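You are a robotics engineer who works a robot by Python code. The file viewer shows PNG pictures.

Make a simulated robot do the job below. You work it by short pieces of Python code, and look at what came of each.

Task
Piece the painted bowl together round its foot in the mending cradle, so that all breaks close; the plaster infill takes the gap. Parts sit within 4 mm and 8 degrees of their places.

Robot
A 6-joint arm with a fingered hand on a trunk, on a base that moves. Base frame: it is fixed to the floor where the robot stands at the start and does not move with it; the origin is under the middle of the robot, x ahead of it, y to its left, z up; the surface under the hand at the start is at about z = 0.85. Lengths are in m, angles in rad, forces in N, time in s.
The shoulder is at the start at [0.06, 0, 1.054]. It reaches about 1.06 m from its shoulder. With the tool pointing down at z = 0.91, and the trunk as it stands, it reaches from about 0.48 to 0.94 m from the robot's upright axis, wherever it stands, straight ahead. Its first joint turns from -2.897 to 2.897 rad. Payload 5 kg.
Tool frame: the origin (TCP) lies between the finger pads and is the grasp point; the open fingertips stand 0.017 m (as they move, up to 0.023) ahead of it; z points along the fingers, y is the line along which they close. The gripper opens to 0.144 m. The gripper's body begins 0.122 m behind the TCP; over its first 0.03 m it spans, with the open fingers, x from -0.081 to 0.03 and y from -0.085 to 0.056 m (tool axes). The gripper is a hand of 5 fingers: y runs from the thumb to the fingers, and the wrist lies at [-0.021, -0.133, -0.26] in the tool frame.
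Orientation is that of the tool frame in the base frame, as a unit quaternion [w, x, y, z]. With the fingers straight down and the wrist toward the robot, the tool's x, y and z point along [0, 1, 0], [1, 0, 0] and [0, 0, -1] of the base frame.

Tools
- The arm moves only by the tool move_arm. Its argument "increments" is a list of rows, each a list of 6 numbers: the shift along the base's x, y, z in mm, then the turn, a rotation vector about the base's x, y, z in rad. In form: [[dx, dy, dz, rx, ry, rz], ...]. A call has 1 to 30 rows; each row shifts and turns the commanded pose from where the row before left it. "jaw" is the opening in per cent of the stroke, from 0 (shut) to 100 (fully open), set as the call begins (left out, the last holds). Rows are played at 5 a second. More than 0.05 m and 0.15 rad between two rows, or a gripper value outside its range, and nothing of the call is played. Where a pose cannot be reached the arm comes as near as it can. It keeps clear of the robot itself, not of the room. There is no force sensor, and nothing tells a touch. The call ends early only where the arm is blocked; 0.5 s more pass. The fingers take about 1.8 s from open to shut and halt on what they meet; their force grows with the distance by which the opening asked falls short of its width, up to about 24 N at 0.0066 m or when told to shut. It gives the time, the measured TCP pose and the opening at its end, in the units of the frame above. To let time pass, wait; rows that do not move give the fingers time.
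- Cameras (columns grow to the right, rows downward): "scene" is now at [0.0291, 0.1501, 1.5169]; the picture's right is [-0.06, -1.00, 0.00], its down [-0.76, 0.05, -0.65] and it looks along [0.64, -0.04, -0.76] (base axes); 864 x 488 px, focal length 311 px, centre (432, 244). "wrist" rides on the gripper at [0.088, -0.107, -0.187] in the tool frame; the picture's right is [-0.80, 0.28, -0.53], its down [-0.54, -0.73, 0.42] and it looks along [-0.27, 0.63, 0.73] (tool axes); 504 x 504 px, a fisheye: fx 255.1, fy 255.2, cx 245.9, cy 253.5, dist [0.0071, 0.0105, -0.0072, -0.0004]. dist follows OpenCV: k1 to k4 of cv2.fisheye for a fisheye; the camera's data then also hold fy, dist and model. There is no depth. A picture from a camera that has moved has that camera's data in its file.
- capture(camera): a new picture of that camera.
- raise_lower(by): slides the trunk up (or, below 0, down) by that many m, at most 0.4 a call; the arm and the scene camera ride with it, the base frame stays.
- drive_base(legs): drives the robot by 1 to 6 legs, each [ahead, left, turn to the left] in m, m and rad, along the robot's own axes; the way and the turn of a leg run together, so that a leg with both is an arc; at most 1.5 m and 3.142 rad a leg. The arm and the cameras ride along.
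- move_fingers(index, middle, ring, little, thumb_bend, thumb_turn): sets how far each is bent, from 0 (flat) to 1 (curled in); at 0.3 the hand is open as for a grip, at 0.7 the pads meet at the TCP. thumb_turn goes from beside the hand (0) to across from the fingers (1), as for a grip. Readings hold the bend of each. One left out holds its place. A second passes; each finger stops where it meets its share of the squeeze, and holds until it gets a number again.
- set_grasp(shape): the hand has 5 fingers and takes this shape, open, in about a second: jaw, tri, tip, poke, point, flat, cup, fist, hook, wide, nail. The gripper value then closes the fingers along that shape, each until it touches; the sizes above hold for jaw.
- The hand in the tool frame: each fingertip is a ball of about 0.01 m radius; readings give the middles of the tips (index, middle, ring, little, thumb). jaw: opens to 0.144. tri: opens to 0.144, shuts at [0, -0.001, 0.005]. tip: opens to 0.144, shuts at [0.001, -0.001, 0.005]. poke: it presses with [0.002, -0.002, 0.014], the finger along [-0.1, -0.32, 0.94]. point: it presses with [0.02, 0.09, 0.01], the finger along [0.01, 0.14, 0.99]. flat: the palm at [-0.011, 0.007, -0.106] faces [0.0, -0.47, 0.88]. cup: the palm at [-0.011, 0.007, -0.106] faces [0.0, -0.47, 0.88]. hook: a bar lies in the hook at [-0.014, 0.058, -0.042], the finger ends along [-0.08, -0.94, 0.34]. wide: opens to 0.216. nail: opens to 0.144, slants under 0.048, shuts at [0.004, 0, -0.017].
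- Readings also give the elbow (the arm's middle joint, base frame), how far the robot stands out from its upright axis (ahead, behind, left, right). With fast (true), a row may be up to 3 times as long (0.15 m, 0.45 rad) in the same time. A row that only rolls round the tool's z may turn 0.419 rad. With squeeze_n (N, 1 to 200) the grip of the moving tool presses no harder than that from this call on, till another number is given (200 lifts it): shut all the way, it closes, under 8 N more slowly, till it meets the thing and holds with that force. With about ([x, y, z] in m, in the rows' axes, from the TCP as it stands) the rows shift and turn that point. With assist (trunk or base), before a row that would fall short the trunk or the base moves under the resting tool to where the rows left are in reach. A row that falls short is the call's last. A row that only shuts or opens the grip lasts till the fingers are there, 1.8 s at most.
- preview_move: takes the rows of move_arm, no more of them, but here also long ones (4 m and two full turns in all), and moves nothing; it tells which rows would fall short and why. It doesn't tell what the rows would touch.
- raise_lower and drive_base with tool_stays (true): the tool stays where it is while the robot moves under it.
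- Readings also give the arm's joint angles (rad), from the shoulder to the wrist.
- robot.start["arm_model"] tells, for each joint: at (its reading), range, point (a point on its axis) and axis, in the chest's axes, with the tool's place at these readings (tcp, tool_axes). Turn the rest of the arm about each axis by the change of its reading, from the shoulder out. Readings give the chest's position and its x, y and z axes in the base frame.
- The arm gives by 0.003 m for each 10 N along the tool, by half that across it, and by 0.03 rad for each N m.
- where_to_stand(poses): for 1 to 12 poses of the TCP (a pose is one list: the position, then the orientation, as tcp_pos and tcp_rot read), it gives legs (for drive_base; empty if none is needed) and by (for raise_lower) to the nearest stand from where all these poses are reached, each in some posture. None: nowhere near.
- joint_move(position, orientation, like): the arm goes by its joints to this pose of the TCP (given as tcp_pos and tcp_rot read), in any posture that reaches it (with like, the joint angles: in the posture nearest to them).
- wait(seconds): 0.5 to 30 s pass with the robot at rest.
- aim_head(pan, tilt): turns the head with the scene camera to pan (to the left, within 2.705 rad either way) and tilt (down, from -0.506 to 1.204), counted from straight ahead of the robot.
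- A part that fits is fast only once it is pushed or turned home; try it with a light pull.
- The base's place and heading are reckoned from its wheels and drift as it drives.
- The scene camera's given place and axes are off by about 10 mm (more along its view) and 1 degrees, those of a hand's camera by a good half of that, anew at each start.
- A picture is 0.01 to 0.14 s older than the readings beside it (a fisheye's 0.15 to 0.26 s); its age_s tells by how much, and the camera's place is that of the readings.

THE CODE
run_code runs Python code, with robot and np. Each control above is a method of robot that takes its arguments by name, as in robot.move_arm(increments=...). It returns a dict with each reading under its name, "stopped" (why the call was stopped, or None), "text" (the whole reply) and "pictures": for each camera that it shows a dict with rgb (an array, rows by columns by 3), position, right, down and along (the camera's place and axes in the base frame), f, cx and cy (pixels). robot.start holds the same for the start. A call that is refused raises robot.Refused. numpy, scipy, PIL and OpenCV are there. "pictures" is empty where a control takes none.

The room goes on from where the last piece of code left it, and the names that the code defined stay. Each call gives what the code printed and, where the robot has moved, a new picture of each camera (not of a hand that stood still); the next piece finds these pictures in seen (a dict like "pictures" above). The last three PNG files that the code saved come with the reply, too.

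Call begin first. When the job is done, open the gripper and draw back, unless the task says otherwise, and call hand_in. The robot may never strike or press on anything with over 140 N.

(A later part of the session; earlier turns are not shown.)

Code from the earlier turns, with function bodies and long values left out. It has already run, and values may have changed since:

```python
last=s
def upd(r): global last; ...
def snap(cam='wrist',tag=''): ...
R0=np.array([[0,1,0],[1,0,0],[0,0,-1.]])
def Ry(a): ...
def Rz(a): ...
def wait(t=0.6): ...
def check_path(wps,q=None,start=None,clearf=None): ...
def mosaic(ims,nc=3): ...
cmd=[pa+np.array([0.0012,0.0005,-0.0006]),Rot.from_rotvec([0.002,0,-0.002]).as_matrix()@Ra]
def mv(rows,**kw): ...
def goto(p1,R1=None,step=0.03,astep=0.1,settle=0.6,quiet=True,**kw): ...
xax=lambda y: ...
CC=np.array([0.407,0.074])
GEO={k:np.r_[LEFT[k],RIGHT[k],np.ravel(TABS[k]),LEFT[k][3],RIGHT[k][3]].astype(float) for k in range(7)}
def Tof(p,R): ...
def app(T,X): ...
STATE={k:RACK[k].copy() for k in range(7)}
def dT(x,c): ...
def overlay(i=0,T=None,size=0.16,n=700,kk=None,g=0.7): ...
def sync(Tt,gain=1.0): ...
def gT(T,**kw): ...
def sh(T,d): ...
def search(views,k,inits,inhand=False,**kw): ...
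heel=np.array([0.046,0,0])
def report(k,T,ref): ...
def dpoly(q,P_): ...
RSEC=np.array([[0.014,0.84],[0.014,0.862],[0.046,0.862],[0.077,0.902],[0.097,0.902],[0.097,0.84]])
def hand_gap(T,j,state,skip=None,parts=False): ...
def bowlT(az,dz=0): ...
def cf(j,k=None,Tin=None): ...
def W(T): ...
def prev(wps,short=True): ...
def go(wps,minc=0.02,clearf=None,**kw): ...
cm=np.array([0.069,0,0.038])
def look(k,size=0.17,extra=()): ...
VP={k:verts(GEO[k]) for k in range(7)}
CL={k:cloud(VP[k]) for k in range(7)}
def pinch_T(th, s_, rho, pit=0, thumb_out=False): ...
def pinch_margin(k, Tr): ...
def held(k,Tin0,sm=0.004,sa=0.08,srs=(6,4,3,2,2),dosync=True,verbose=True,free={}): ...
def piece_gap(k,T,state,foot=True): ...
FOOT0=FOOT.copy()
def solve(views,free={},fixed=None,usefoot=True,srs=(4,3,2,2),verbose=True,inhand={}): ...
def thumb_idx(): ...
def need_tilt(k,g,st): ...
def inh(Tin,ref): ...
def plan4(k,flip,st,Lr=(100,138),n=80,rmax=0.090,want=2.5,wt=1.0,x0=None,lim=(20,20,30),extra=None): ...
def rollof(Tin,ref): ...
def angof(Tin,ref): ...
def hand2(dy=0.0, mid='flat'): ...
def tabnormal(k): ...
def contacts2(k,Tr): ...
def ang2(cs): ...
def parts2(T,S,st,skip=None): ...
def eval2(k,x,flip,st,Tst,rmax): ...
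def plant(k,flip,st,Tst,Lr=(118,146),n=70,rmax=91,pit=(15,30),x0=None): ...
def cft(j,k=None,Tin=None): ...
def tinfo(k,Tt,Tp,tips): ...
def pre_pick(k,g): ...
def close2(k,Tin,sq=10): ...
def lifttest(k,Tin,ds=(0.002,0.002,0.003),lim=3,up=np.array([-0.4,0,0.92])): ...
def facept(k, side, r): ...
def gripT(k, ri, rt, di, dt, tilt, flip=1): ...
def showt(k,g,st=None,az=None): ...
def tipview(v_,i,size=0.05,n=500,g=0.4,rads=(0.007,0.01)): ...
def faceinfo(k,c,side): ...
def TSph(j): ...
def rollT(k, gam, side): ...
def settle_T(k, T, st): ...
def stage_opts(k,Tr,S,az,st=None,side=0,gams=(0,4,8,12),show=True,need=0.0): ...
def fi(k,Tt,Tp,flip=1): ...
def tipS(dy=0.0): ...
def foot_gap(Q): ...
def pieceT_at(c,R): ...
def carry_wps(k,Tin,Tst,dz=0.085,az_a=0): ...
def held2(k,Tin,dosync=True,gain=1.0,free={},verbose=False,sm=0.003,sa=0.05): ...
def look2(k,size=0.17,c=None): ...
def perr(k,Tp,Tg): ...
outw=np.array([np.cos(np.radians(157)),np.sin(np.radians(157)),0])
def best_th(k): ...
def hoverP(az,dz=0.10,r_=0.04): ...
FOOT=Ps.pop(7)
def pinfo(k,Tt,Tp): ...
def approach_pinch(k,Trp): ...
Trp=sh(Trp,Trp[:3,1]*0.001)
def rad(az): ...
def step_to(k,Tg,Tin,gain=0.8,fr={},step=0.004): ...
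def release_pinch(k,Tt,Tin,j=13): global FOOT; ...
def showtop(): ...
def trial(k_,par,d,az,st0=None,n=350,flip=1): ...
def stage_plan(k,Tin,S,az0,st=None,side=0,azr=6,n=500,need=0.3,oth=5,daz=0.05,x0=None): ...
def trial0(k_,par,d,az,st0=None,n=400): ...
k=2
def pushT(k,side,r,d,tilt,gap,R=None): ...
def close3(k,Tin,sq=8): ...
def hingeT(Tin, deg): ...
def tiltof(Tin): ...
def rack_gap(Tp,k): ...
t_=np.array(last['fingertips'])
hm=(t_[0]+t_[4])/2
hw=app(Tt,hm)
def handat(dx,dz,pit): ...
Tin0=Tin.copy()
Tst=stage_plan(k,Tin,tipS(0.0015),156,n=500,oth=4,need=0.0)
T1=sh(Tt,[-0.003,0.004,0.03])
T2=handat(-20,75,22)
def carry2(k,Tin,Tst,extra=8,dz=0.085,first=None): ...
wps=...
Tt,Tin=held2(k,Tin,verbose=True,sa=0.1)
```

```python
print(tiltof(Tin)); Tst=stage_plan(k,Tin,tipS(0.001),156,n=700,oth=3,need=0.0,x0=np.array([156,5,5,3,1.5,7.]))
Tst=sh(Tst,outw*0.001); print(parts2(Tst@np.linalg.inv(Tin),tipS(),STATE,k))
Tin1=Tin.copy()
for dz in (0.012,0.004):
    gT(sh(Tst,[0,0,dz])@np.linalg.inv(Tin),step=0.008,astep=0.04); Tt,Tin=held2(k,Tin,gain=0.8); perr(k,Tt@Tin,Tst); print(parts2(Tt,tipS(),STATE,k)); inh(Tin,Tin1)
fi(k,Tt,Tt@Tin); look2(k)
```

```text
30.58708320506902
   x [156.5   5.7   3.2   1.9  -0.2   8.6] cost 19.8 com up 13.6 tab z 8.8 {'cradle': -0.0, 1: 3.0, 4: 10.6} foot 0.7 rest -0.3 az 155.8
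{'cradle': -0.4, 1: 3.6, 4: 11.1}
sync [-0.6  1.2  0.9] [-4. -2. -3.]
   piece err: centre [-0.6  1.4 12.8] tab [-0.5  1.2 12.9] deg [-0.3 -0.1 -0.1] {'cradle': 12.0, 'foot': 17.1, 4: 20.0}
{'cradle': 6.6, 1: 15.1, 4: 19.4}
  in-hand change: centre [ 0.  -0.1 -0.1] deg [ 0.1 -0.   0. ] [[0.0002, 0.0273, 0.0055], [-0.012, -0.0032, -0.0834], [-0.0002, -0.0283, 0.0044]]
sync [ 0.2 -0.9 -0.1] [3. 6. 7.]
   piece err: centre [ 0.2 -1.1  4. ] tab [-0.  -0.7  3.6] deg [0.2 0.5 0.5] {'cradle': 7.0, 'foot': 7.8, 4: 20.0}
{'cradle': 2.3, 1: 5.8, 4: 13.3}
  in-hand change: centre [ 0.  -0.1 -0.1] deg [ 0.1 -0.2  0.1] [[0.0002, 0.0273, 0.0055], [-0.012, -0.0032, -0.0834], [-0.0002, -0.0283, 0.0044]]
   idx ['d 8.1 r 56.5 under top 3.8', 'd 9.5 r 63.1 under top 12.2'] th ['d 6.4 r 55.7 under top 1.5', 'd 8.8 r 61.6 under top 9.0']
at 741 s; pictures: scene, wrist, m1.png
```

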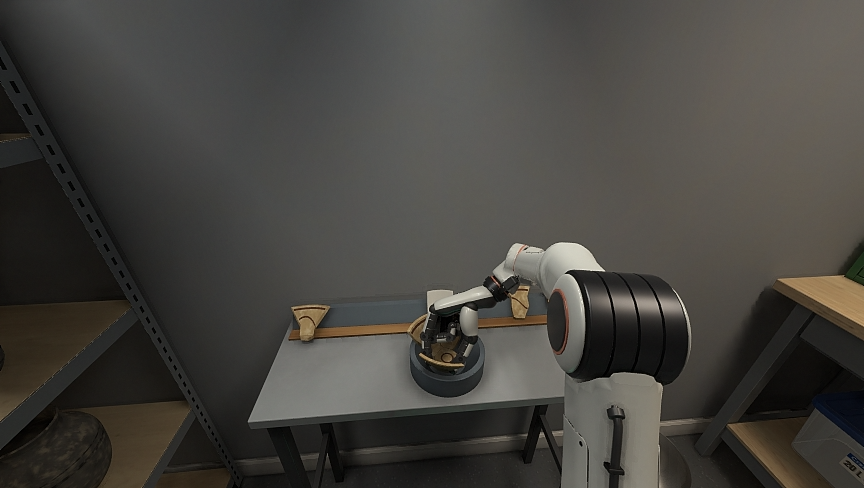

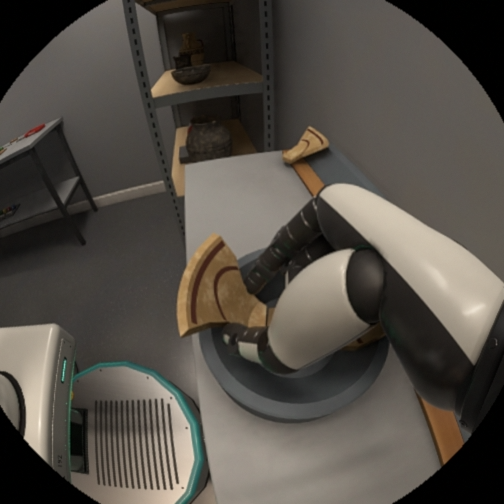

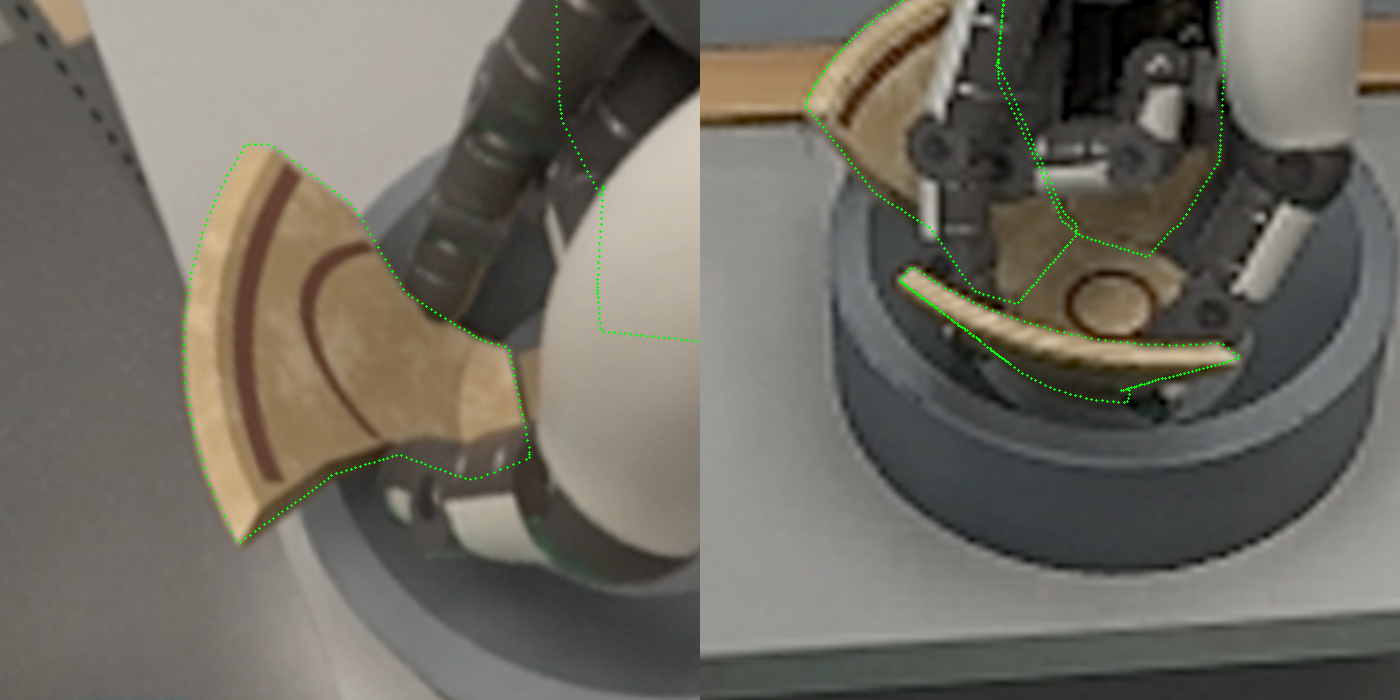

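```python
Tst2=sh(Tst,outw*0.0007+[0,0,0.0007])
gT(Tst2@np.linalg.inv(Tin),step=0.002,astep=0.03); Tt,Tin=held2(k,Tin,gain=0.7); perr(k,Tt@Tin,Tst2); print(parts2(Tt,tipS(),STATE,k))
low2=CL[k][CL[k][:,2]<0.008]; Q=app(Tt@Tin,low2); Q[:,2]-=Q[:,2].min()-0.8702; fgap=foot_gap(Q)*1000; print('plan gap to the foot',fgap)
if fgap<1.6:
    gT(Tst2@np.linalg.inv(Tin),step=0.002,astep=0.03); Tt,Tin=held2(k,Tin,gain=0.7); perr(k,Tt@Tin,Tst2); Q=app(Tt@Tin,low2); Q[:,2]-=Q[:,2].min()-0.8702; print('plan gap',foot_gap(Q)*1000)
mv([[0]*6]*3,jaw=34); wait(0.7); print(np.array(last['fingertips']).round(4)[[0,4]])
v=snap(); vs=snap('scene')
P_=search([v,vs],k,[bowlT(156),bowlT(156,0.005)@dT(np.r_[-0.006,0,0,0,0.12,0],heel)])
Tl,Ps=solve([v,vs],free={k:(P_,0.004,0.08),7:(FOOT,0.002,0.03)},srs=(4,3,2),verbose=True); report(k,Ps[k],bowlT(156)); print((Ps[7][:2,3]-FOOT0[:2,3])*1000); tinfo(k,Tl[0],Ps[k],v['tips']); look2(k)
```

```text
sync [1.4 0.4 1.6] [1. 1. 1.]
   piece err: centre [1.5 0.3 1.4] tab [1.8 0.9 1.5] deg [ 0.4 -0.3  0.6] {'cradle': 6.7, 'foot': 6.0, 4: 20.0}
{'cradle': 0.2, 1: 5.3, 4: 12.0}
plan gap to the foot 0.7741398555415695
sync [1.  0.3 1.3] [-5. -4.  4.]
   piece err: centre [ 0.8 -0.2  1.5] tab [1.5 1.  1.7] deg [ 0.1 -0.5  1.9] {'cradle': 6.9, 'foot': 6.3, 4: 20.0}
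plan gap 0.7723611309769719
[[ 0.0002  0.0343  0.0064]
 [-0.0009 -0.0318  0.0036]]
score 207
obs [(0, 2, 158, 0.5), (0, -1, 38, 0.2), (1, 1, 1, 2.4), (1, 4, 32, 0.4), (1, 2, 65, 0.3), (1, 7, 27, 0.2), (1, -1, 66, 0.2)]
cam corr [[-1.8, 1.8, -0.1, -0.1, -0.1, 0.2], [-0.1, -0.1, 0.1, 0.0, 0.3, -0.2]]
piece 2 shift mm [ 0.  -0.1  0.1] turn deg [-0. -0.  0.] sd [0.2 0.3 0.4 0.3 0.2 0.2]
piece 7 shift mm [ 0.2 -0.2  0. ] turn deg [-0.  -0.   0.2] sd [0.5 0.4 0.1 0.1 0.1 1.6]
k 2 heel shift [-12.5  -2.9   7.3] turn deg [-1.7 15.1 -0.2] rim [0.3129 0.1174 0.9301] minz 0.8774
[-0.4561 -1.0217]
   idx dist 10.9 at r 67.9 az -24.0 n(tool) [ 0.46 -0.77  0.45] h -3.8
   th dist 9.4 at r 67.1 az 21.3 n(tool) [0.53 0.62 0.58] h 0.4
at 747 s; pictures: scene, wrist, m1.png
```

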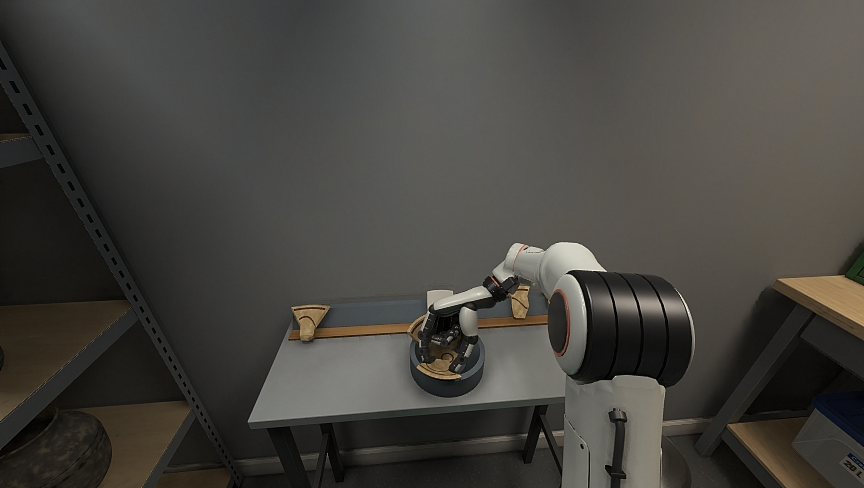

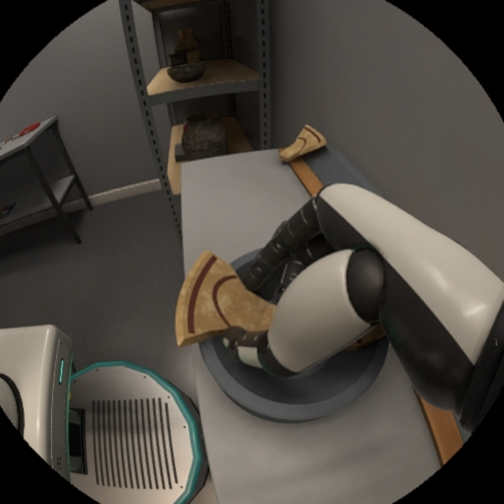

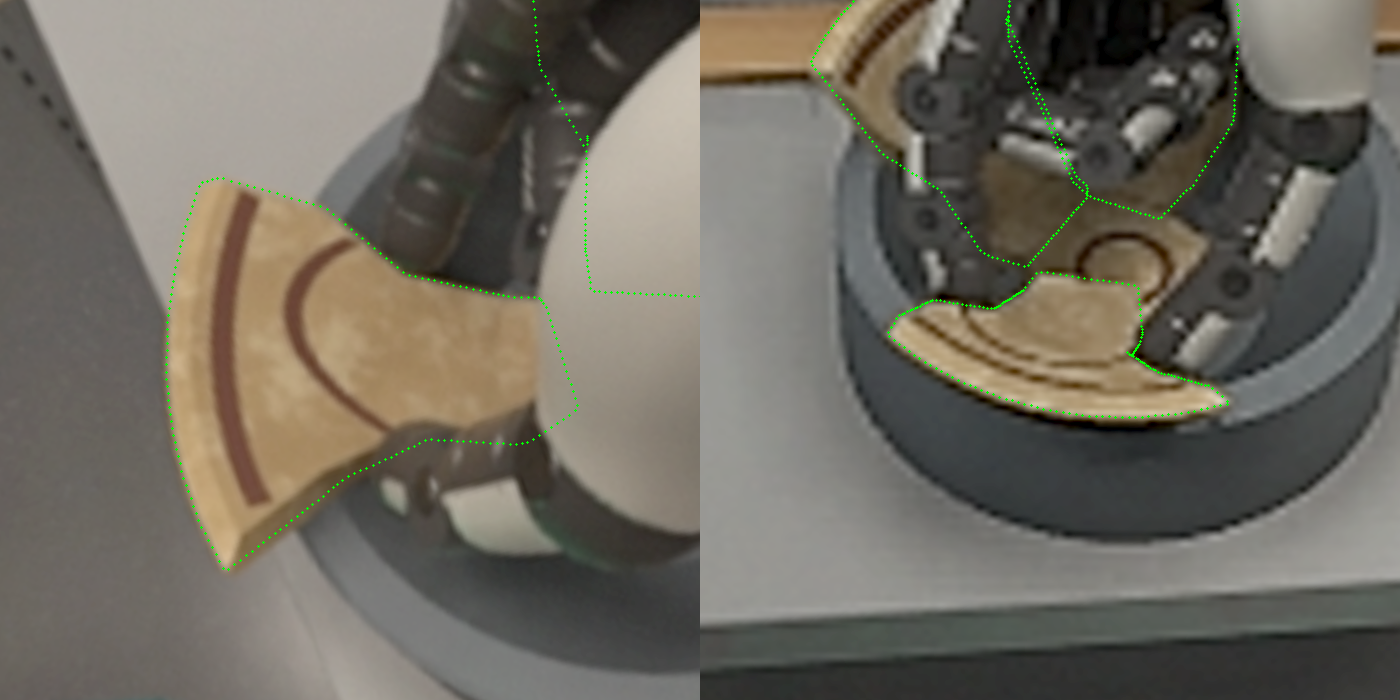

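```python
Pk=Ps[k]; FOOT=Ps[7]; b_=-cmd[1][:,2]
for d in (0.002,0.003,0.004):
    goto(cmd[0]+b_*d*0.7+np.array([0,0,1])*d*0.4,step=0.0008); v=snap(); vs=snap('scene'); Tl,Ps=solve([v,vs],free={k:(Pk,0.003,0.05)},srs=(5,3,2),verbose=False); Pk=Ps[k]; report(k,Pk,bowlT(156)); tinfo(k,Tl[0],Pk,v['tips'])
STATE[k]=Pk; print(piece_gap(k,Pk,STATE)); look2(k)
```

```text
k 2 heel shift [-12.3  -2.7   7.5] turn deg [-1.6 15.  -0.2] rim [0.3128 0.1173 0.9305] minz 0.8776
   idx dist 14.4 at r 68.8 az -24.3 n(tool) [ 0.43 -0.7   0.58] h -1.2
   th dist 11.2 at r 68.8 az 22.0 n(tool) [0.52 0.63 0.58] h 0.9
k 2 heel shift [-12.4  -2.8   7.5] turn deg [-1.7 15.1 -0.2] rim [0.3127 0.1172 0.9303] minz 0.8776
   idx dist 13.7 at r 67.7 az -23.9 n(tool) [ 0.42 -0.7   0.58] h 0.1
   th dist 13.9 at r 69.1 az 22.1 n(tool) [0.5  0.63 0.59] h 2.3
k 2 heel shift [-12.5  -2.7   7.2] turn deg [-1.7 15.  -0.2] rim [0.3128 0.1171 0.9301] minz 0.8773
   idx dist 12.6 at r 66.5 az -23.4 n(tool) [ 0.41 -0.7   0.59] h 1.4
   th dist 13.4 at r 70.2 az 22.5 n(tool) [0.51 0.63 0.59] h 2.3
{'cradle': 0.8, 'foot': 3.6, 4: 16.3}
at 752 s; pictures: scene, wrist, m1.png
```

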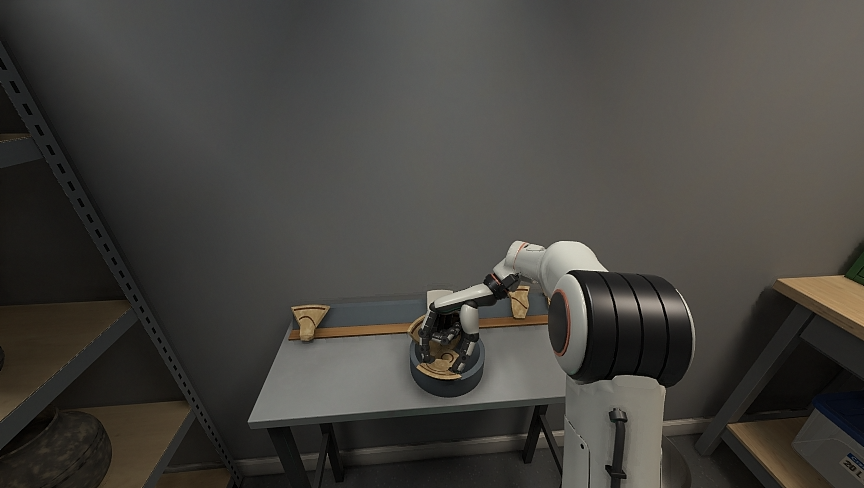

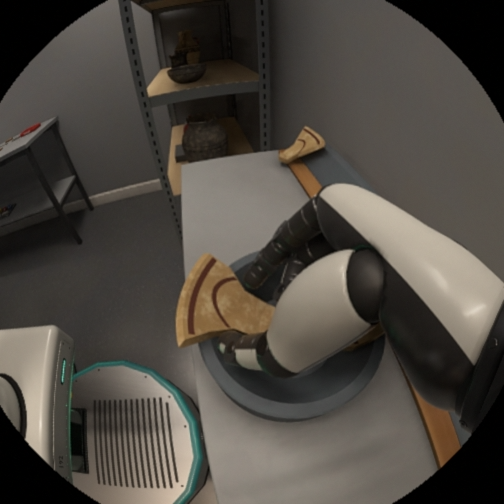

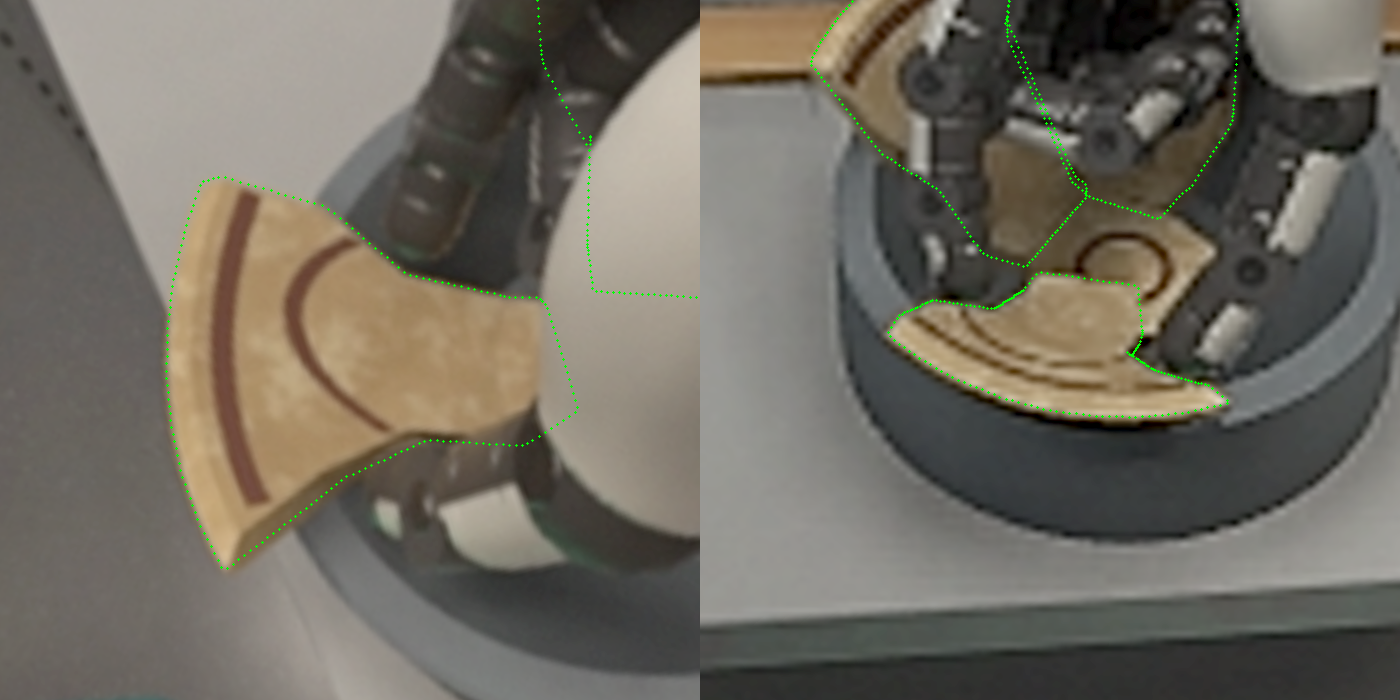

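```python
T0=Tof(*cmd); S=tipS(0.0)
for nm,dirn in (('up',np.array([0,0,1.])),('back',-cmd[1][:,2]),('mix',(np.array([0,0,1.])-cmd[1][:,2])/np.linalg.norm(np.array([0,0,1.])-cmd[1][:,2]))):
    print(nm)
    for d in (0,0.005,0.01,0.02,0.03,0.05,0.08):
        print('  ',d,parts2(sh(T0,dirn*d),S,STATE))
print(last['fingertips'])
```

```text
up
   0 {'cradle': 4.5, 1: 10.9, 2: 4.4, 4: 16.9}
   0.005 {'cradle': 7.5, 1: 14.0, 2: 5.9, 4: 20.0}
   0.01 {'cradle': 10.8, 1: 17.3, 2: 8.3, 4: 23.2}
   0.02 {'cradle': 18.1, 1: 25.0, 2: 14.2, 4: 28.7}
   0.03 {'cradle': 26.6, 2: 20.6}
   0.05 {2: 35.0}
   0.08 {}
back
   0 {'cradle': 4.5, 1: 10.9, 2: 4.4, 4: 16.9}
   0.005 {'cradle': 8.8, 1: 11.2, 2: 7.9, 4: 18.7}
   0.01 {'cradle': 13.1, 1: 12.1, 2: 12.1, 4: 20.6}
   0.02 {'cradle': 21.6, 1: 15.5, 2: 21.0, 4: 23.4}
   0.03 {'cradle': 30.0, 1: 17.0, 2: 30.4, 4: 25.4}
   0.05 {1: 21.8, 4: 31.4}
   0.08 {}
mix
   0 {'cradle': 4.5, 1: 10.9, 2: 4.4, 4: 16.9}
   0.005 {'cradle': 8.4, 1: 12.7, 2: 7.1, 4: 19.5}
   0.01 {'cradle': 12.3, 1: 14.9, 2: 10.5, 4: 22.1}
   0.02 {'cradle': 20.7, 1: 21.1, 2: 18.4, 4: 26.2}
   0.03 {'cradle': 29.4, 1: 25.4, 2: 26.8, 4: 30.1}
   0.05 {}
   0.08 {}
[[0.0001, 0.0347, 0.0063], [-0.0125, -0.0055, -0.067], [-0.035, -0.0105, -0.0778], [-0.052, -0.0116, -0.0879], [0.0013, -0.0363, 0.0049]]
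at 752 s; pictures: none, as the robot has not moved
```

```python
dirn=(np.array([0,0,1.])-cmd[1][:,2]); dirn/=np.linalg.norm(dirn)
wps=[(cmd[0]+dirn*0.05,cmd[1]),(cmd[0]+dirn*0.05+[0,0,0.06],cmd[1])]
print(prev(wps))
goto(wps[0][0],step=0.006,settle=0); goto(wps[1][0],step=0.02)
v=snap(); vs=snap('scene'); Tl,Ps=solve([v,vs],free={2:(STATE[2],0.002,0.03),7:(FOOT,0.001,0.02)},verbose=True); report(2,Ps[2],STATE[2]); sync(Tl[0])
look2(2,0.22)
```

```text
every row is in reach
err mm [ 3.1 -3.4 -4.3] mrad [0. 2. 1.]
obs [(0, 4, 3, 1.2), (0, 5, 38, 0.4), (0, 2, 133, 0.5), (0, 7, 10, 0.2), (0, -1, 76, 0.2), (1, 1, 64, 0.3), (1, 4, 51, 0.4), (1, 2, 82, 0.3), (1, 7, 46, 0.2), (1, -1, 93, 0.1)]
cam corr [[-0.7, 2.9, -0.7, 2.8, 1.2, 3.0], [-0.1, -0.1, 0.1, -0.2, 0.2, 0.4]]
piece 2 shift mm [ 0.1  0.1 -0.1] turn deg [ 0.1 -0.2  0.2] sd [0.2 0.2 0.3 0.4 0.3 0.2]
piece 7 shift mm [-0.1 -0.1 -0. ] turn deg [ 0.  -0.  -0.4] sd [0.3 0.2 0.1 0.1 0.1 0.9]
k 2 heel shift [-0.1 -0.3 -0. ] turn deg [-0.2  0.1  0.1] rim [0.3129 0.1171 0.93  ] minz 0.8773
sync [ 2.4 -0.7 -4.4] [4. 1. 2.]
at 756 s; pictures: scene, wrist, m1.png
```

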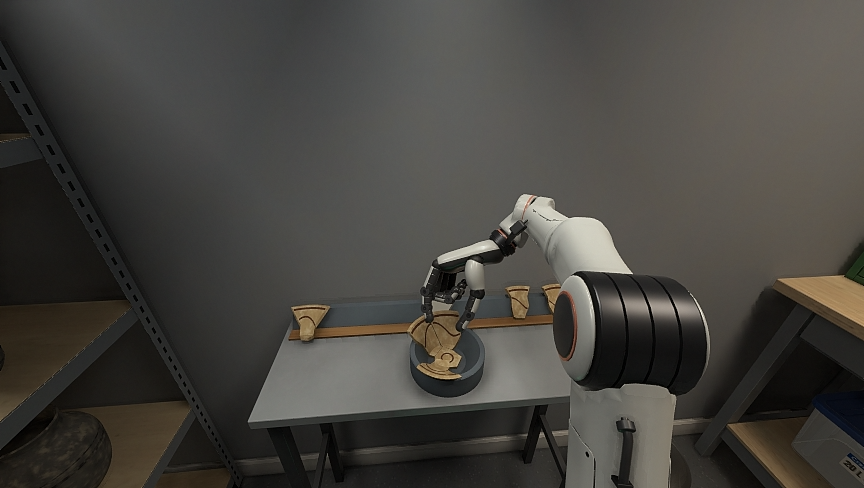

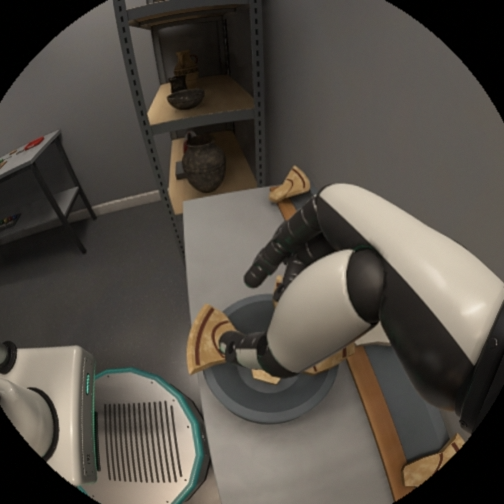

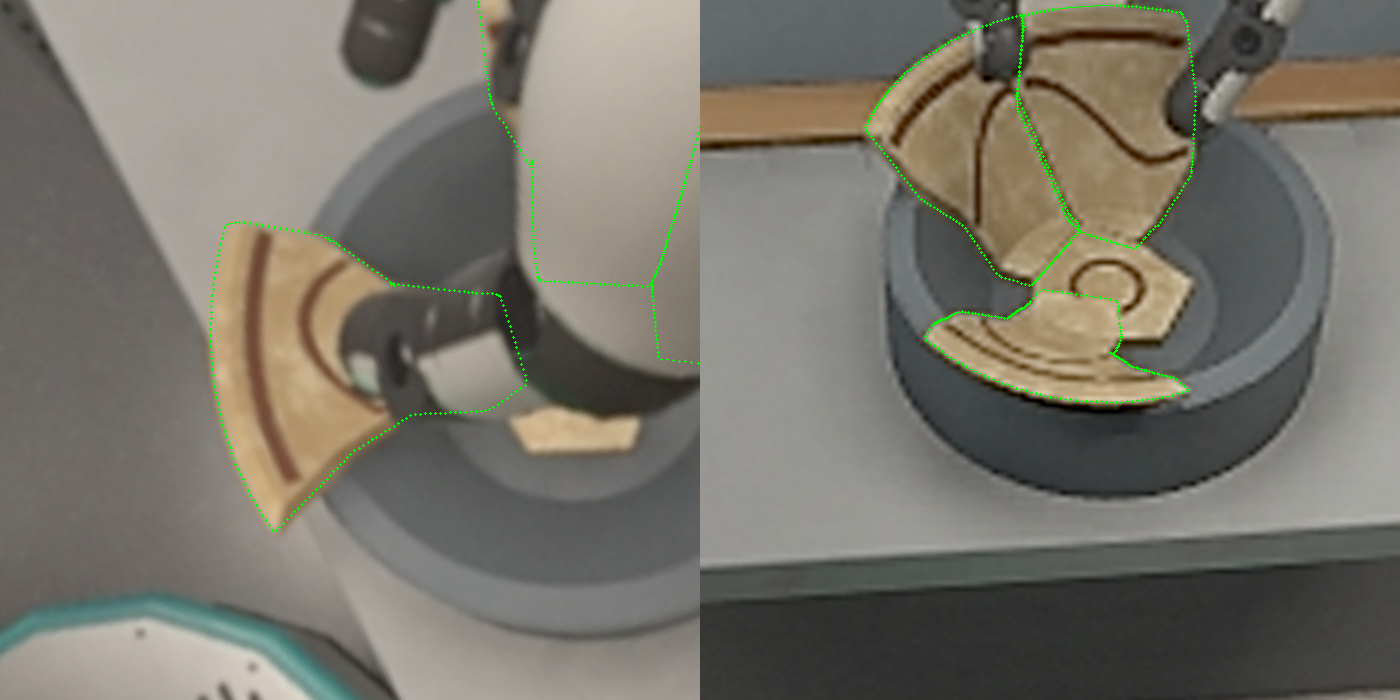

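```python
STATE[2]=Ps[2]; FOOT=Ps[7]
print('Trp used',Trp.round(4))
for s_ in (11,14,16):
  for pit in (-8,0,8):
    Tr_=pinch_T(0,s_,0,pit); Tr_=Tr_@Tof([0,0.001,0],np.eye(3)); Tg=STATE[2]@Tr_
    print(s_,pit,'margin %.1f'%pinch_margin(2,Tr_),'tilt %.0f'%np.degrees(np.arccos(-Tg[2,2])),[hand_gap(Tg,j,STATE,2,True) for j in (6,10,14)], hand_gap(Tg,12,STATE,None,True).get(2))
Tr_=pinch_T(0,14,0,0)@Tof([0,0.001,0],np.eye(3)); Tg=STATE[2]@Tr_
wps=[(cmd[0]+[0.02,0,0],Rz(75)@R0),hoverP(100,0.09),hoverP(130,0.07,0.07),W(sh(Tg,-Tg[:3,2]*0.04+[0,0,0.01])),W(Tg)]
print(check_path(wps[:-1],start=cmd,clearf=cf(14))); print(check_path(wps,start=cmd,clearf=cf(14))); print(prev(wps))
print(GEO[2])
```

```text
Trp used [[ 0.      0.788  -0.6157  0.0933]
 [ 1.      0.      0.      0.    ]
 [ 0.     -0.6157 -0.788   0.0629]
 [ 0.      0.      0.      1.    ]]
11 -8 margin 6.5 tilt 45 [{'cradle': 5.3}, {'cradle': 6.7}, {'cradle': 8.4}] 4.3
11 0 margin 6.6 tilt 53 [{'cradle': 3.2}, {'cradle': 4.4}, {'cradle': 6.0}] 4.3
11 8 margin 6.8 tilt 61 [{'cradle': 0.7}, {'cradle': 2.0}, {'cradle': 3.4}] 4.0
14 -8 margin 9.5 tilt 45 [{'cradle': 2.5}, {'cradle': 4.0}, {'cradle': 5.9}] 4.2
14 0 margin 9.6 tilt 53 [{'cradle': 0.5}, {'cradle': 1.9}, {'cradle': 3.6}] 4.3
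14 8 margin 9.8 tilt 61 [{'cradle': -1.7}, {'cradle': -0.3}, {'table': 29.9, 'cradle': 1.0}] 4.0
16 -8 margin 11.5 tilt 45 [{'cradle': 0.6}, {'cradle': 2.3}, {'cradle': 4.3}] 4.2
16 0 margin 11.6 tilt 53 [{'cradle': -1.3}, {'cradle': 0.3}, {'cradle': 2.0}] 4.3
16 8 margin 11.8 tilt 61 [{'cradle': -3.3}, {'cradle': -1.9}, {'table': 28.7, 'cradle': -0.6}] 4.0
{'clear': 0.0145, 'ikerr': 0.0, 'jump': 0.11, 'm5': 1.29, 'q': array([-0.6212, -0.3266,  0.    ,  2.2124, -0.6143,  1.2921, -2.3629])}
{'clear': 0.0036, 'ikerr': 0.0, 'jump': 0.11, 'm5': 1.15, 'q': array([-0.5421, -0.2445,  0.    ,  2.2287, -0.5687,  1.1527, -2.3708])}
every row is in reach
[ 24.9757  18.6968  25.0401  33.     -28.227  -21.2014 -27.2016 -24.0625  25.9     12.5     30.9    -18.4     35.3    -23.0625]
at 756 s; pictures: scene, wrist
```

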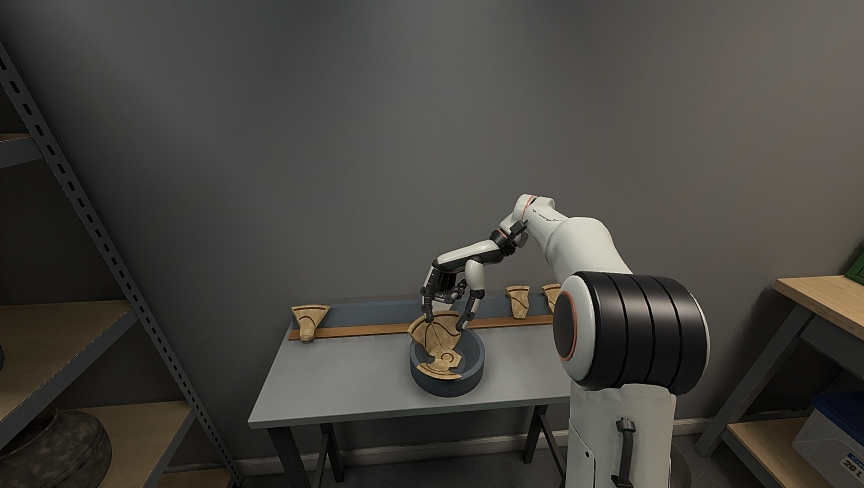

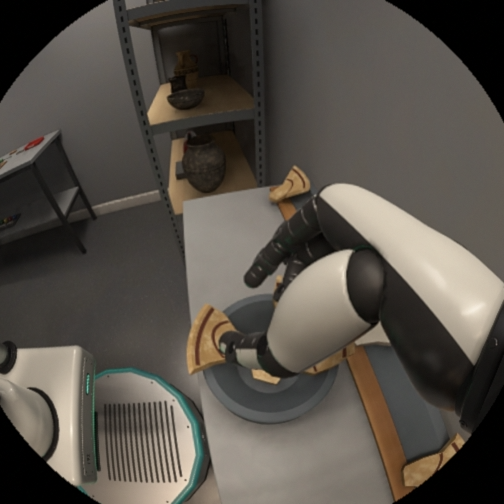

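```python
print(CL[2].mean(0))
upd(robot.set_grasp(shape='tri')); mv([[0]*6]*2,jaw=14,squeeze_n=200); wait(1.0)
print(np.array(last['fingertips']).round(4))
Trp=pinch_T(1,12.5,0,0)@Tof([0,0.0005,0],np.eye(3)); Tg=STATE[2]@Trp
wps=[(cmd[0]+[0.02,0,0],Rz(75)@R0),hoverP(100,0.09),hoverP(130,0.07,0.07),W(sh(Tg,-Tg[:3,2]*0.04+[0,0,0.01]))]
go(wps,minc=0.012,clearf=cf(14))
v=snap(); Tl,Ps=solve([v],free={2:(STATE[2],0.001,0.02)},verbose=True); sync(Tl[0]); look(2)
```

```text
[0.0681 0.0005 0.0372]
[[ 0.0118  0.0205  0.0063]
 [-0.012   0.0207  0.0055]
 [-0.0343 -0.0101 -0.0795]
 [-0.0504 -0.0108 -0.0869]
 [ 0.0005 -0.0222  0.0038]]
obs [(0, 1, 135, 0.4), (0, 4, 131, 0.4), (0, 7, 44, 0.3), (0, 2, 89, 0.3), (0, -1, 84, 0.3)]
cam corr [[-0.6, 1.3, -0.4, 1.7, 0.9, 1.4]]
piece 2 shift mm [-0.  -0.1 -0. ] turn deg [0.5 0.4 0.5] sd [0.5 0.2 0.8 0.4 0.2 0.3]
sync [-1.5 -1.3  3.7] [ 6.  3. -4.]
at 770 s; pictures: scene, wrist, m1.png
```

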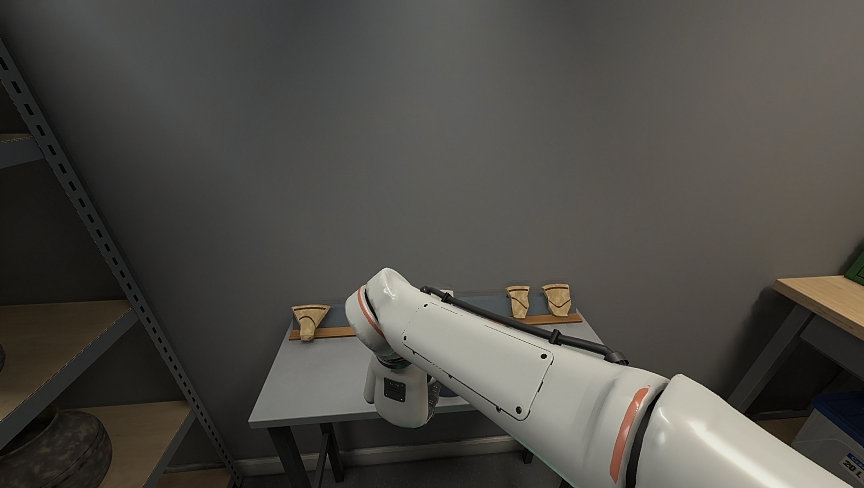

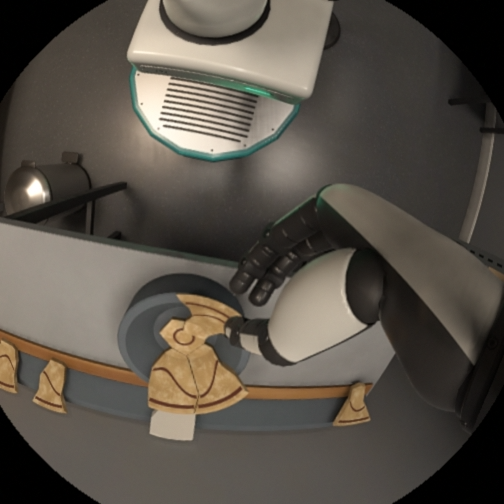

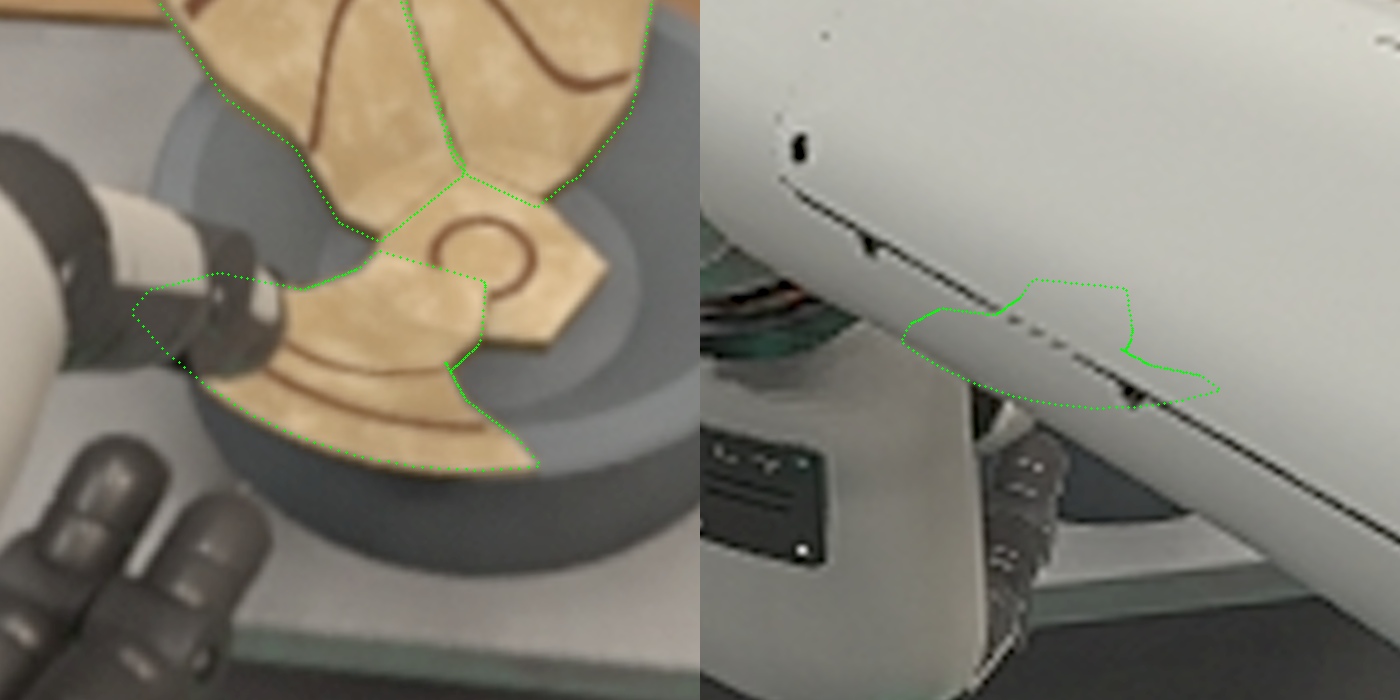

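```python
Trp=pinch_T(0.5,12.5,0,0)@Tof([0,0.0003,0],np.eye(3))
Tin=approach_pinch(2,Trp); print(hand_gap(Tof(*cmd),14,STATE,2,True))
mosaic([overlay(0,app(STATE[2],cm),0.16)],1).save('m1.png')
```

```text
sync [-2.3  1.7 -3.5] [4. 4. 5.]
sync [ 1.  -0.8  0.9] [-7.  2. -6.]
sync [-0.7  0.3  1.1] [-0.  1.  2.]
off (tool axes) [ 0.4 -0.3 -0.9]
sync [-0.7 -0.1  0.8] [-0.  1.  2.]
    ['idx gap 18.7 s 9.2', 'mid gap 18.8 s 8.4', 'th gap 18.4 s 6.3']
{'cradle': 4.8}
at 775 s; pictures: scene, wrist, m1.png
```

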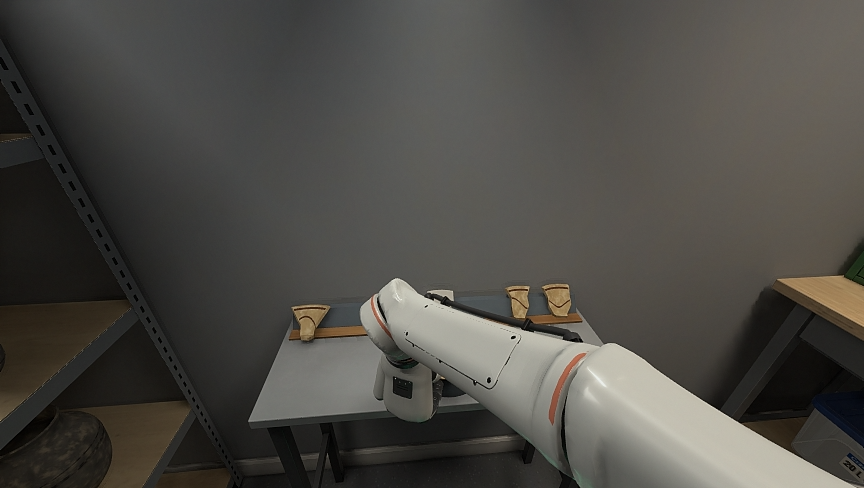

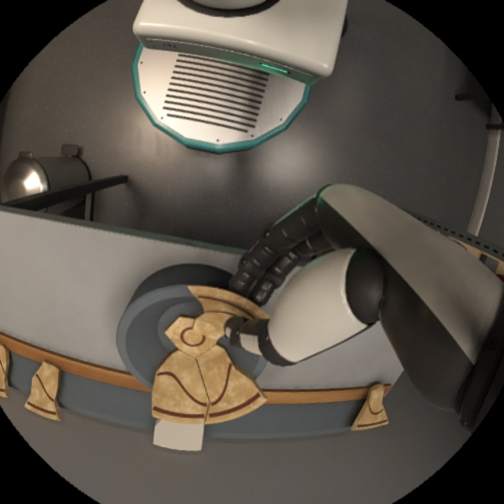

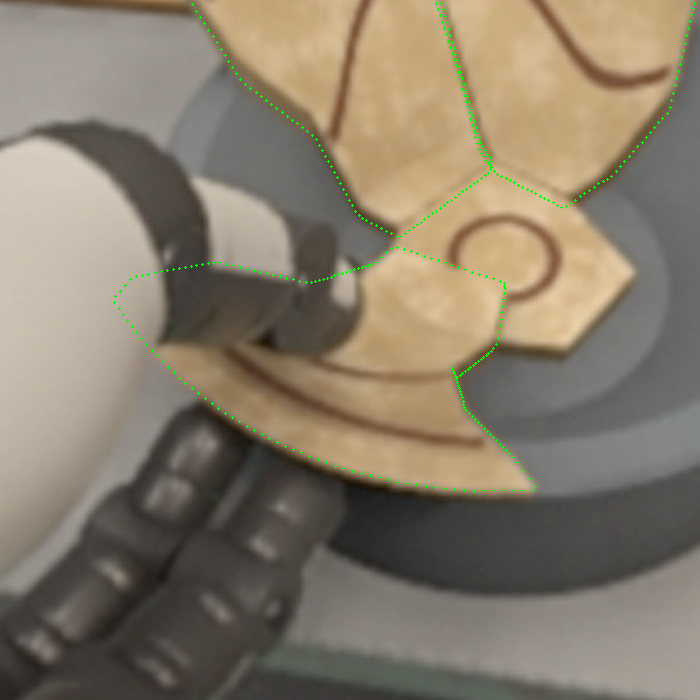

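```python
Trp=pinch_T(0.5,13.2,0,0)@Tof([0,0.0003,0],np.eye(3)); Tg=STATE[2]@Trp
gT(Tg,step=0.003); Tin0=np.linalg.inv(Trp)
mv([[0]*6],jaw=0,squeeze_n=4); wait(1.2); Tt,Tin=held(2,Tin0,dosync=False,verbose=False,sm=0.002,sa=0.04); inh(Tin,Tin0); pinfo(2,Tt,Tt@Tin); report(2,Tt@Tin,STATE[2])
mv([[0]*6]*2,squeeze_n=9); wait(1.2); Tt,Tin=held(2,Tin,dosync=False,verbose=False,sm=0.002,sa=0.04); inh(Tin,Tin0); pinfo(2,Tt,Tt@Tin); report(2,Tt@Tin,STATE[2]); print(last['gripper_width'],piece_gap(2,Tt@Tin,STATE))
mosaic([overlay(0,app(STATE[2],cm),0.16)],1).save('m1.png')
```

```text
in-hand change: centre [-0.9  1.1 -0.1] deg [ 0.4 -1.6  0.8] [[0.0123, 0.0112, 0.0057], [-0.0136, 0.0111, 0.0055], [0.0003, -0.014, 0.0042]]
    ['idx gap 11.3 s 9.9', 'mid gap 11.2 s 9.5', 'th gap 9.5 s 8.1']
k 2 heel shift [ 0.1 -0.7 -1.3] turn deg [ 0.  -1.5  0.7] rim [0.3144 0.1164 0.9306] minz 0.8761
  in-hand change: centre [-0.8  1.2 -0.1] deg [ 0.5 -1.1  0.9] [[0.0123, 0.0112, 0.0057], [-0.0114, 0.0111, 0.0052], [-0.0004, -0.0131, 0.0038]]
    ['idx gap 11.0 s 9.8', 'mid gap 10.7 s 9.3', 'th gap 9.0 s 7.8']
k 2 heel shift [-0.1 -0.7 -1.2] turn deg [ 0.1 -1.1  0.9] rim [0.3141 0.1165 0.9302] minz 0.8762
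0.0033 {'cradle': 1.1, 'foot': 2.2, 4: 15.0}
at 781 s; pictures: scene, wrist, m1.png
```

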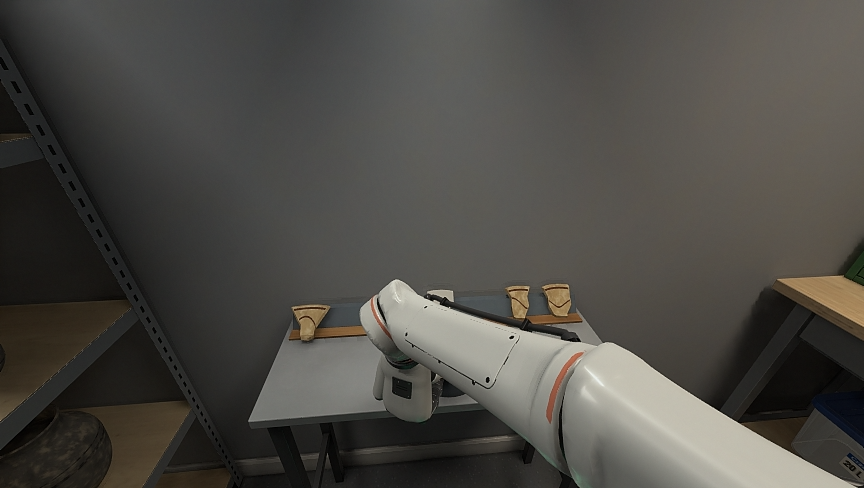

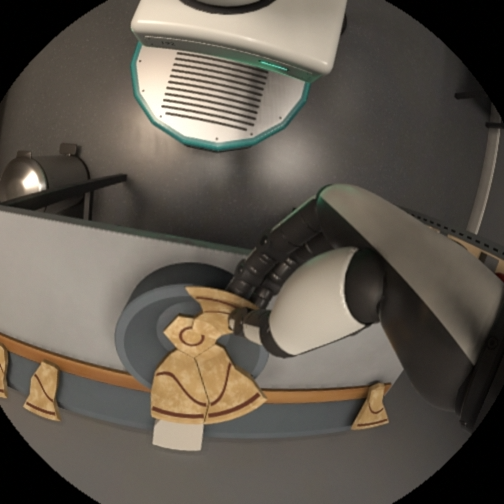

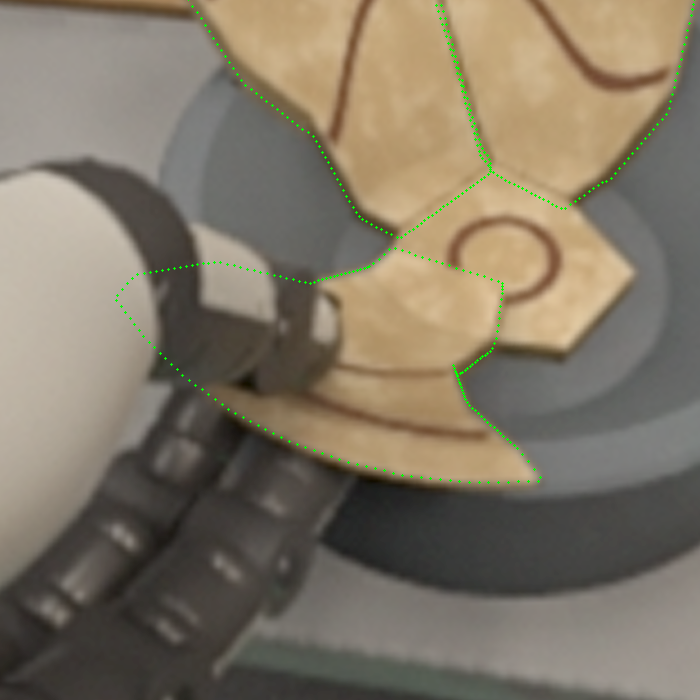

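```python
Tin_a=Tin.copy()
for d in (0.003,0.005,0.012):
    goto(cmd[0]+[0,0,d],step=0.003); Tt,Tin=held(2,Tin,dosync=False,verbose=False,sm=0.002,sa=0.04,free={7:(FOOT,0.001,0.02)}); inh(Tin,Tin_a); print(piece_gap(2,Tt@Tin,STATE), ((solve.Tw[0][7][:2,3]-FOOT0[:2,3])*1000).round(1))
sync(Tt)
def carry_pinch(k,Tin,az1,a0=None,zc=0.995,via=-1,rr=0.06):
    # piece centre goes round the free side while the yaw goes from its present value through 0 to az1
    iT=np.linalg.inv(Tin); Tn=Tof(*cmd)@Tin; c0_=app(Tn,cm); a0=np.degrees(np.arctan2(c0_[1]-CC[1],c0_[0]-CC[0])) if a0 is None else a0
    pa1=az1+360 if via<0 else az1
    Ts_=[sh(Tn,[0,0,zc-c0_[2]-0.02])]
    n=max(2,int(abs(az1-a0)/35)+1)
    for t in np.linspace(0,1,n+1):
        pa=a0+(pa1-a0)*t; ya=a0+(az1-a0)*t; Ts_.append(pieceT_at([*(CC+rr*rad(pa)[:2]),zc],Rz(ya)))
    return [W(T_@iT) for T_ in Ts_]
wps=carry_pinch(2,Tin,-62); wps.append(W(bowlT(-62,0.04)@np.linalg.inv(Tin)))
print(check_path(wps[1:],start=wps[0],clearf=cf(3,2,Tin))); print(prev(wps))
```

```text
in-hand change: centre [ 0.3  0.1 -0. ] deg [ 0.1 -0.6 -0.1] [[0.0123, 0.0112, 0.0057], [-0.0114, 0.0111, 0.0052], [-0.0004, -0.0131, 0.0038]]
{'cradle': 3.3, 'foot': 5.0, 4: 17.0} [-0.4 -1.1]
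  in-hand change: centre [0.3 0.2 0.1] deg [ 0.1 -0.6 -0.1] [[0.0123, 0.0112, 0.0057], [-0.0114, 0.0111, 0.0052], [-0.0004, -0.0131, 0.0038]]
{'cradle': 8.5, 'foot': 10.3, 4: 19.5} [-0.5 -1.1]
  in-hand change: centre [0.4 0.1 0.3] deg [-0.1 -0.7 -0.1] [[0.0123, 0.0112, 0.0057], [-0.0114, 0.0111, 0.0052], [-0.0004, -0.0131, 0.0038]]
{'cradle': 18.6, 'foot': 21.2, 4: 20.0} [-0.5 -1.1]
sync [ 3.2 -0.1 -0.4] [ 5. -3.  2.]
{'clear': 0.0191, 'ikerr': 0.0, 'jump': 0.3, 'm5': 1.5, 'q': array([ 0.1395,  0.3142,  0.    ,  1.4307, -0.4906,  1.7211,  0.4162])}
every row is in reach
at 786 s; pictures: scene, wrist
```

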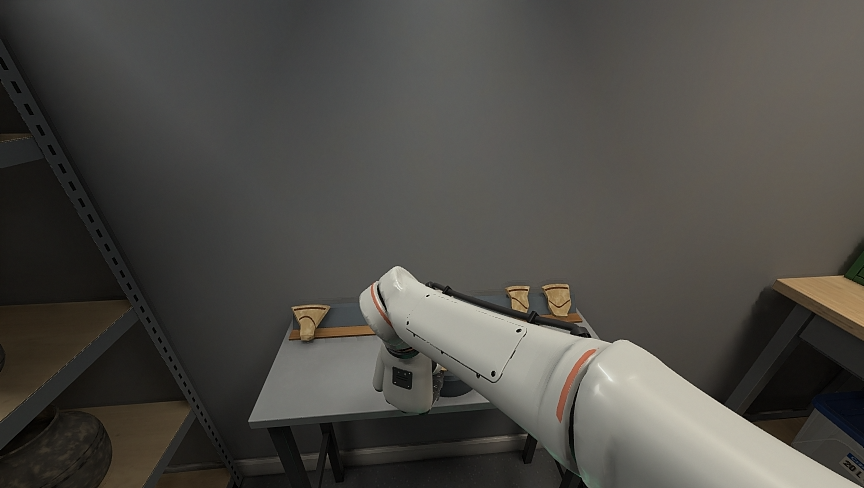

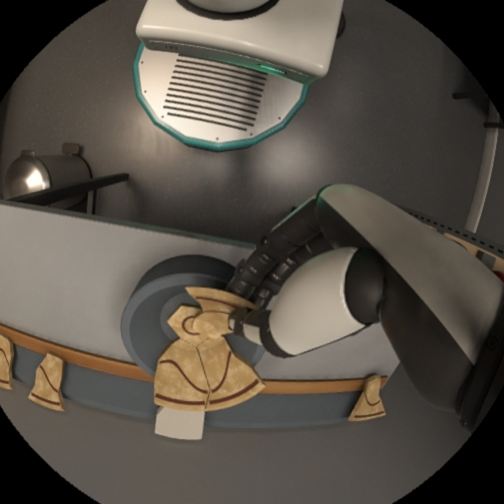

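```python
Tin_a=Tin.copy()
wps=carry_pinch(2,Tin,-63,rr=0.055); wps.append(W(sh(bowlT(-63,0.045),rad(-63)*0.002)@np.linalg.inv(Tin)))
goto(*wps[0],step=0.012,settle=0)
go(wps[1:5],minc=0.012,clearf=cf(3,2,Tin),step=0.015,astep=0.07)
Tt,Tin=held(2,Tin,verbose=False,sm=0.002,sa=0.04); inh(Tin,Tin_a)
if angof(Tin,Tin_a)<3:
    go(wps[5:],minc=0.008,clearf=cf(3,2,Tin),step=0.015,astep=0.07)
    Tt,Tin=held2(2,Tin); inh(Tin,Tin_a); perr(2,Tt@Tin,sh(bowlT(-63,0.045),rad(-63)*0.002)); look2(2,0.2)
```

```text
sync [-2.5 -0.  -0.5] [-7.  1.  0.]
  in-hand change: centre [-0.6 -0.9  0. ] deg [0.5 0.4 1.6] [[0.0123, 0.0112, 0.0057], [-0.013, 0.0108, 0.0051], [-0.0013, -0.0131, 0.0036]]
sync [-1.2 -0.7 -0.3] [-1.  4.  1.]
  in-hand change: centre [-0.5 -0.4  0.3] deg [0.5 0.1 1.4] [[0.0123, 0.0112, 0.0057], [-0.013, 0.0108, 0.0051], [-0.0002, -0.0134, 0.004]]
   piece err: centre [-2.  -0.5  0. ] tab [-2.7 -0.9  0.1] deg [ 0.2 -0.2  1.4] {'cradle': 25.4, 'foot': 40.0, 1: 20.0}
at 805 s; pictures: scene, wrist, m1.png
```

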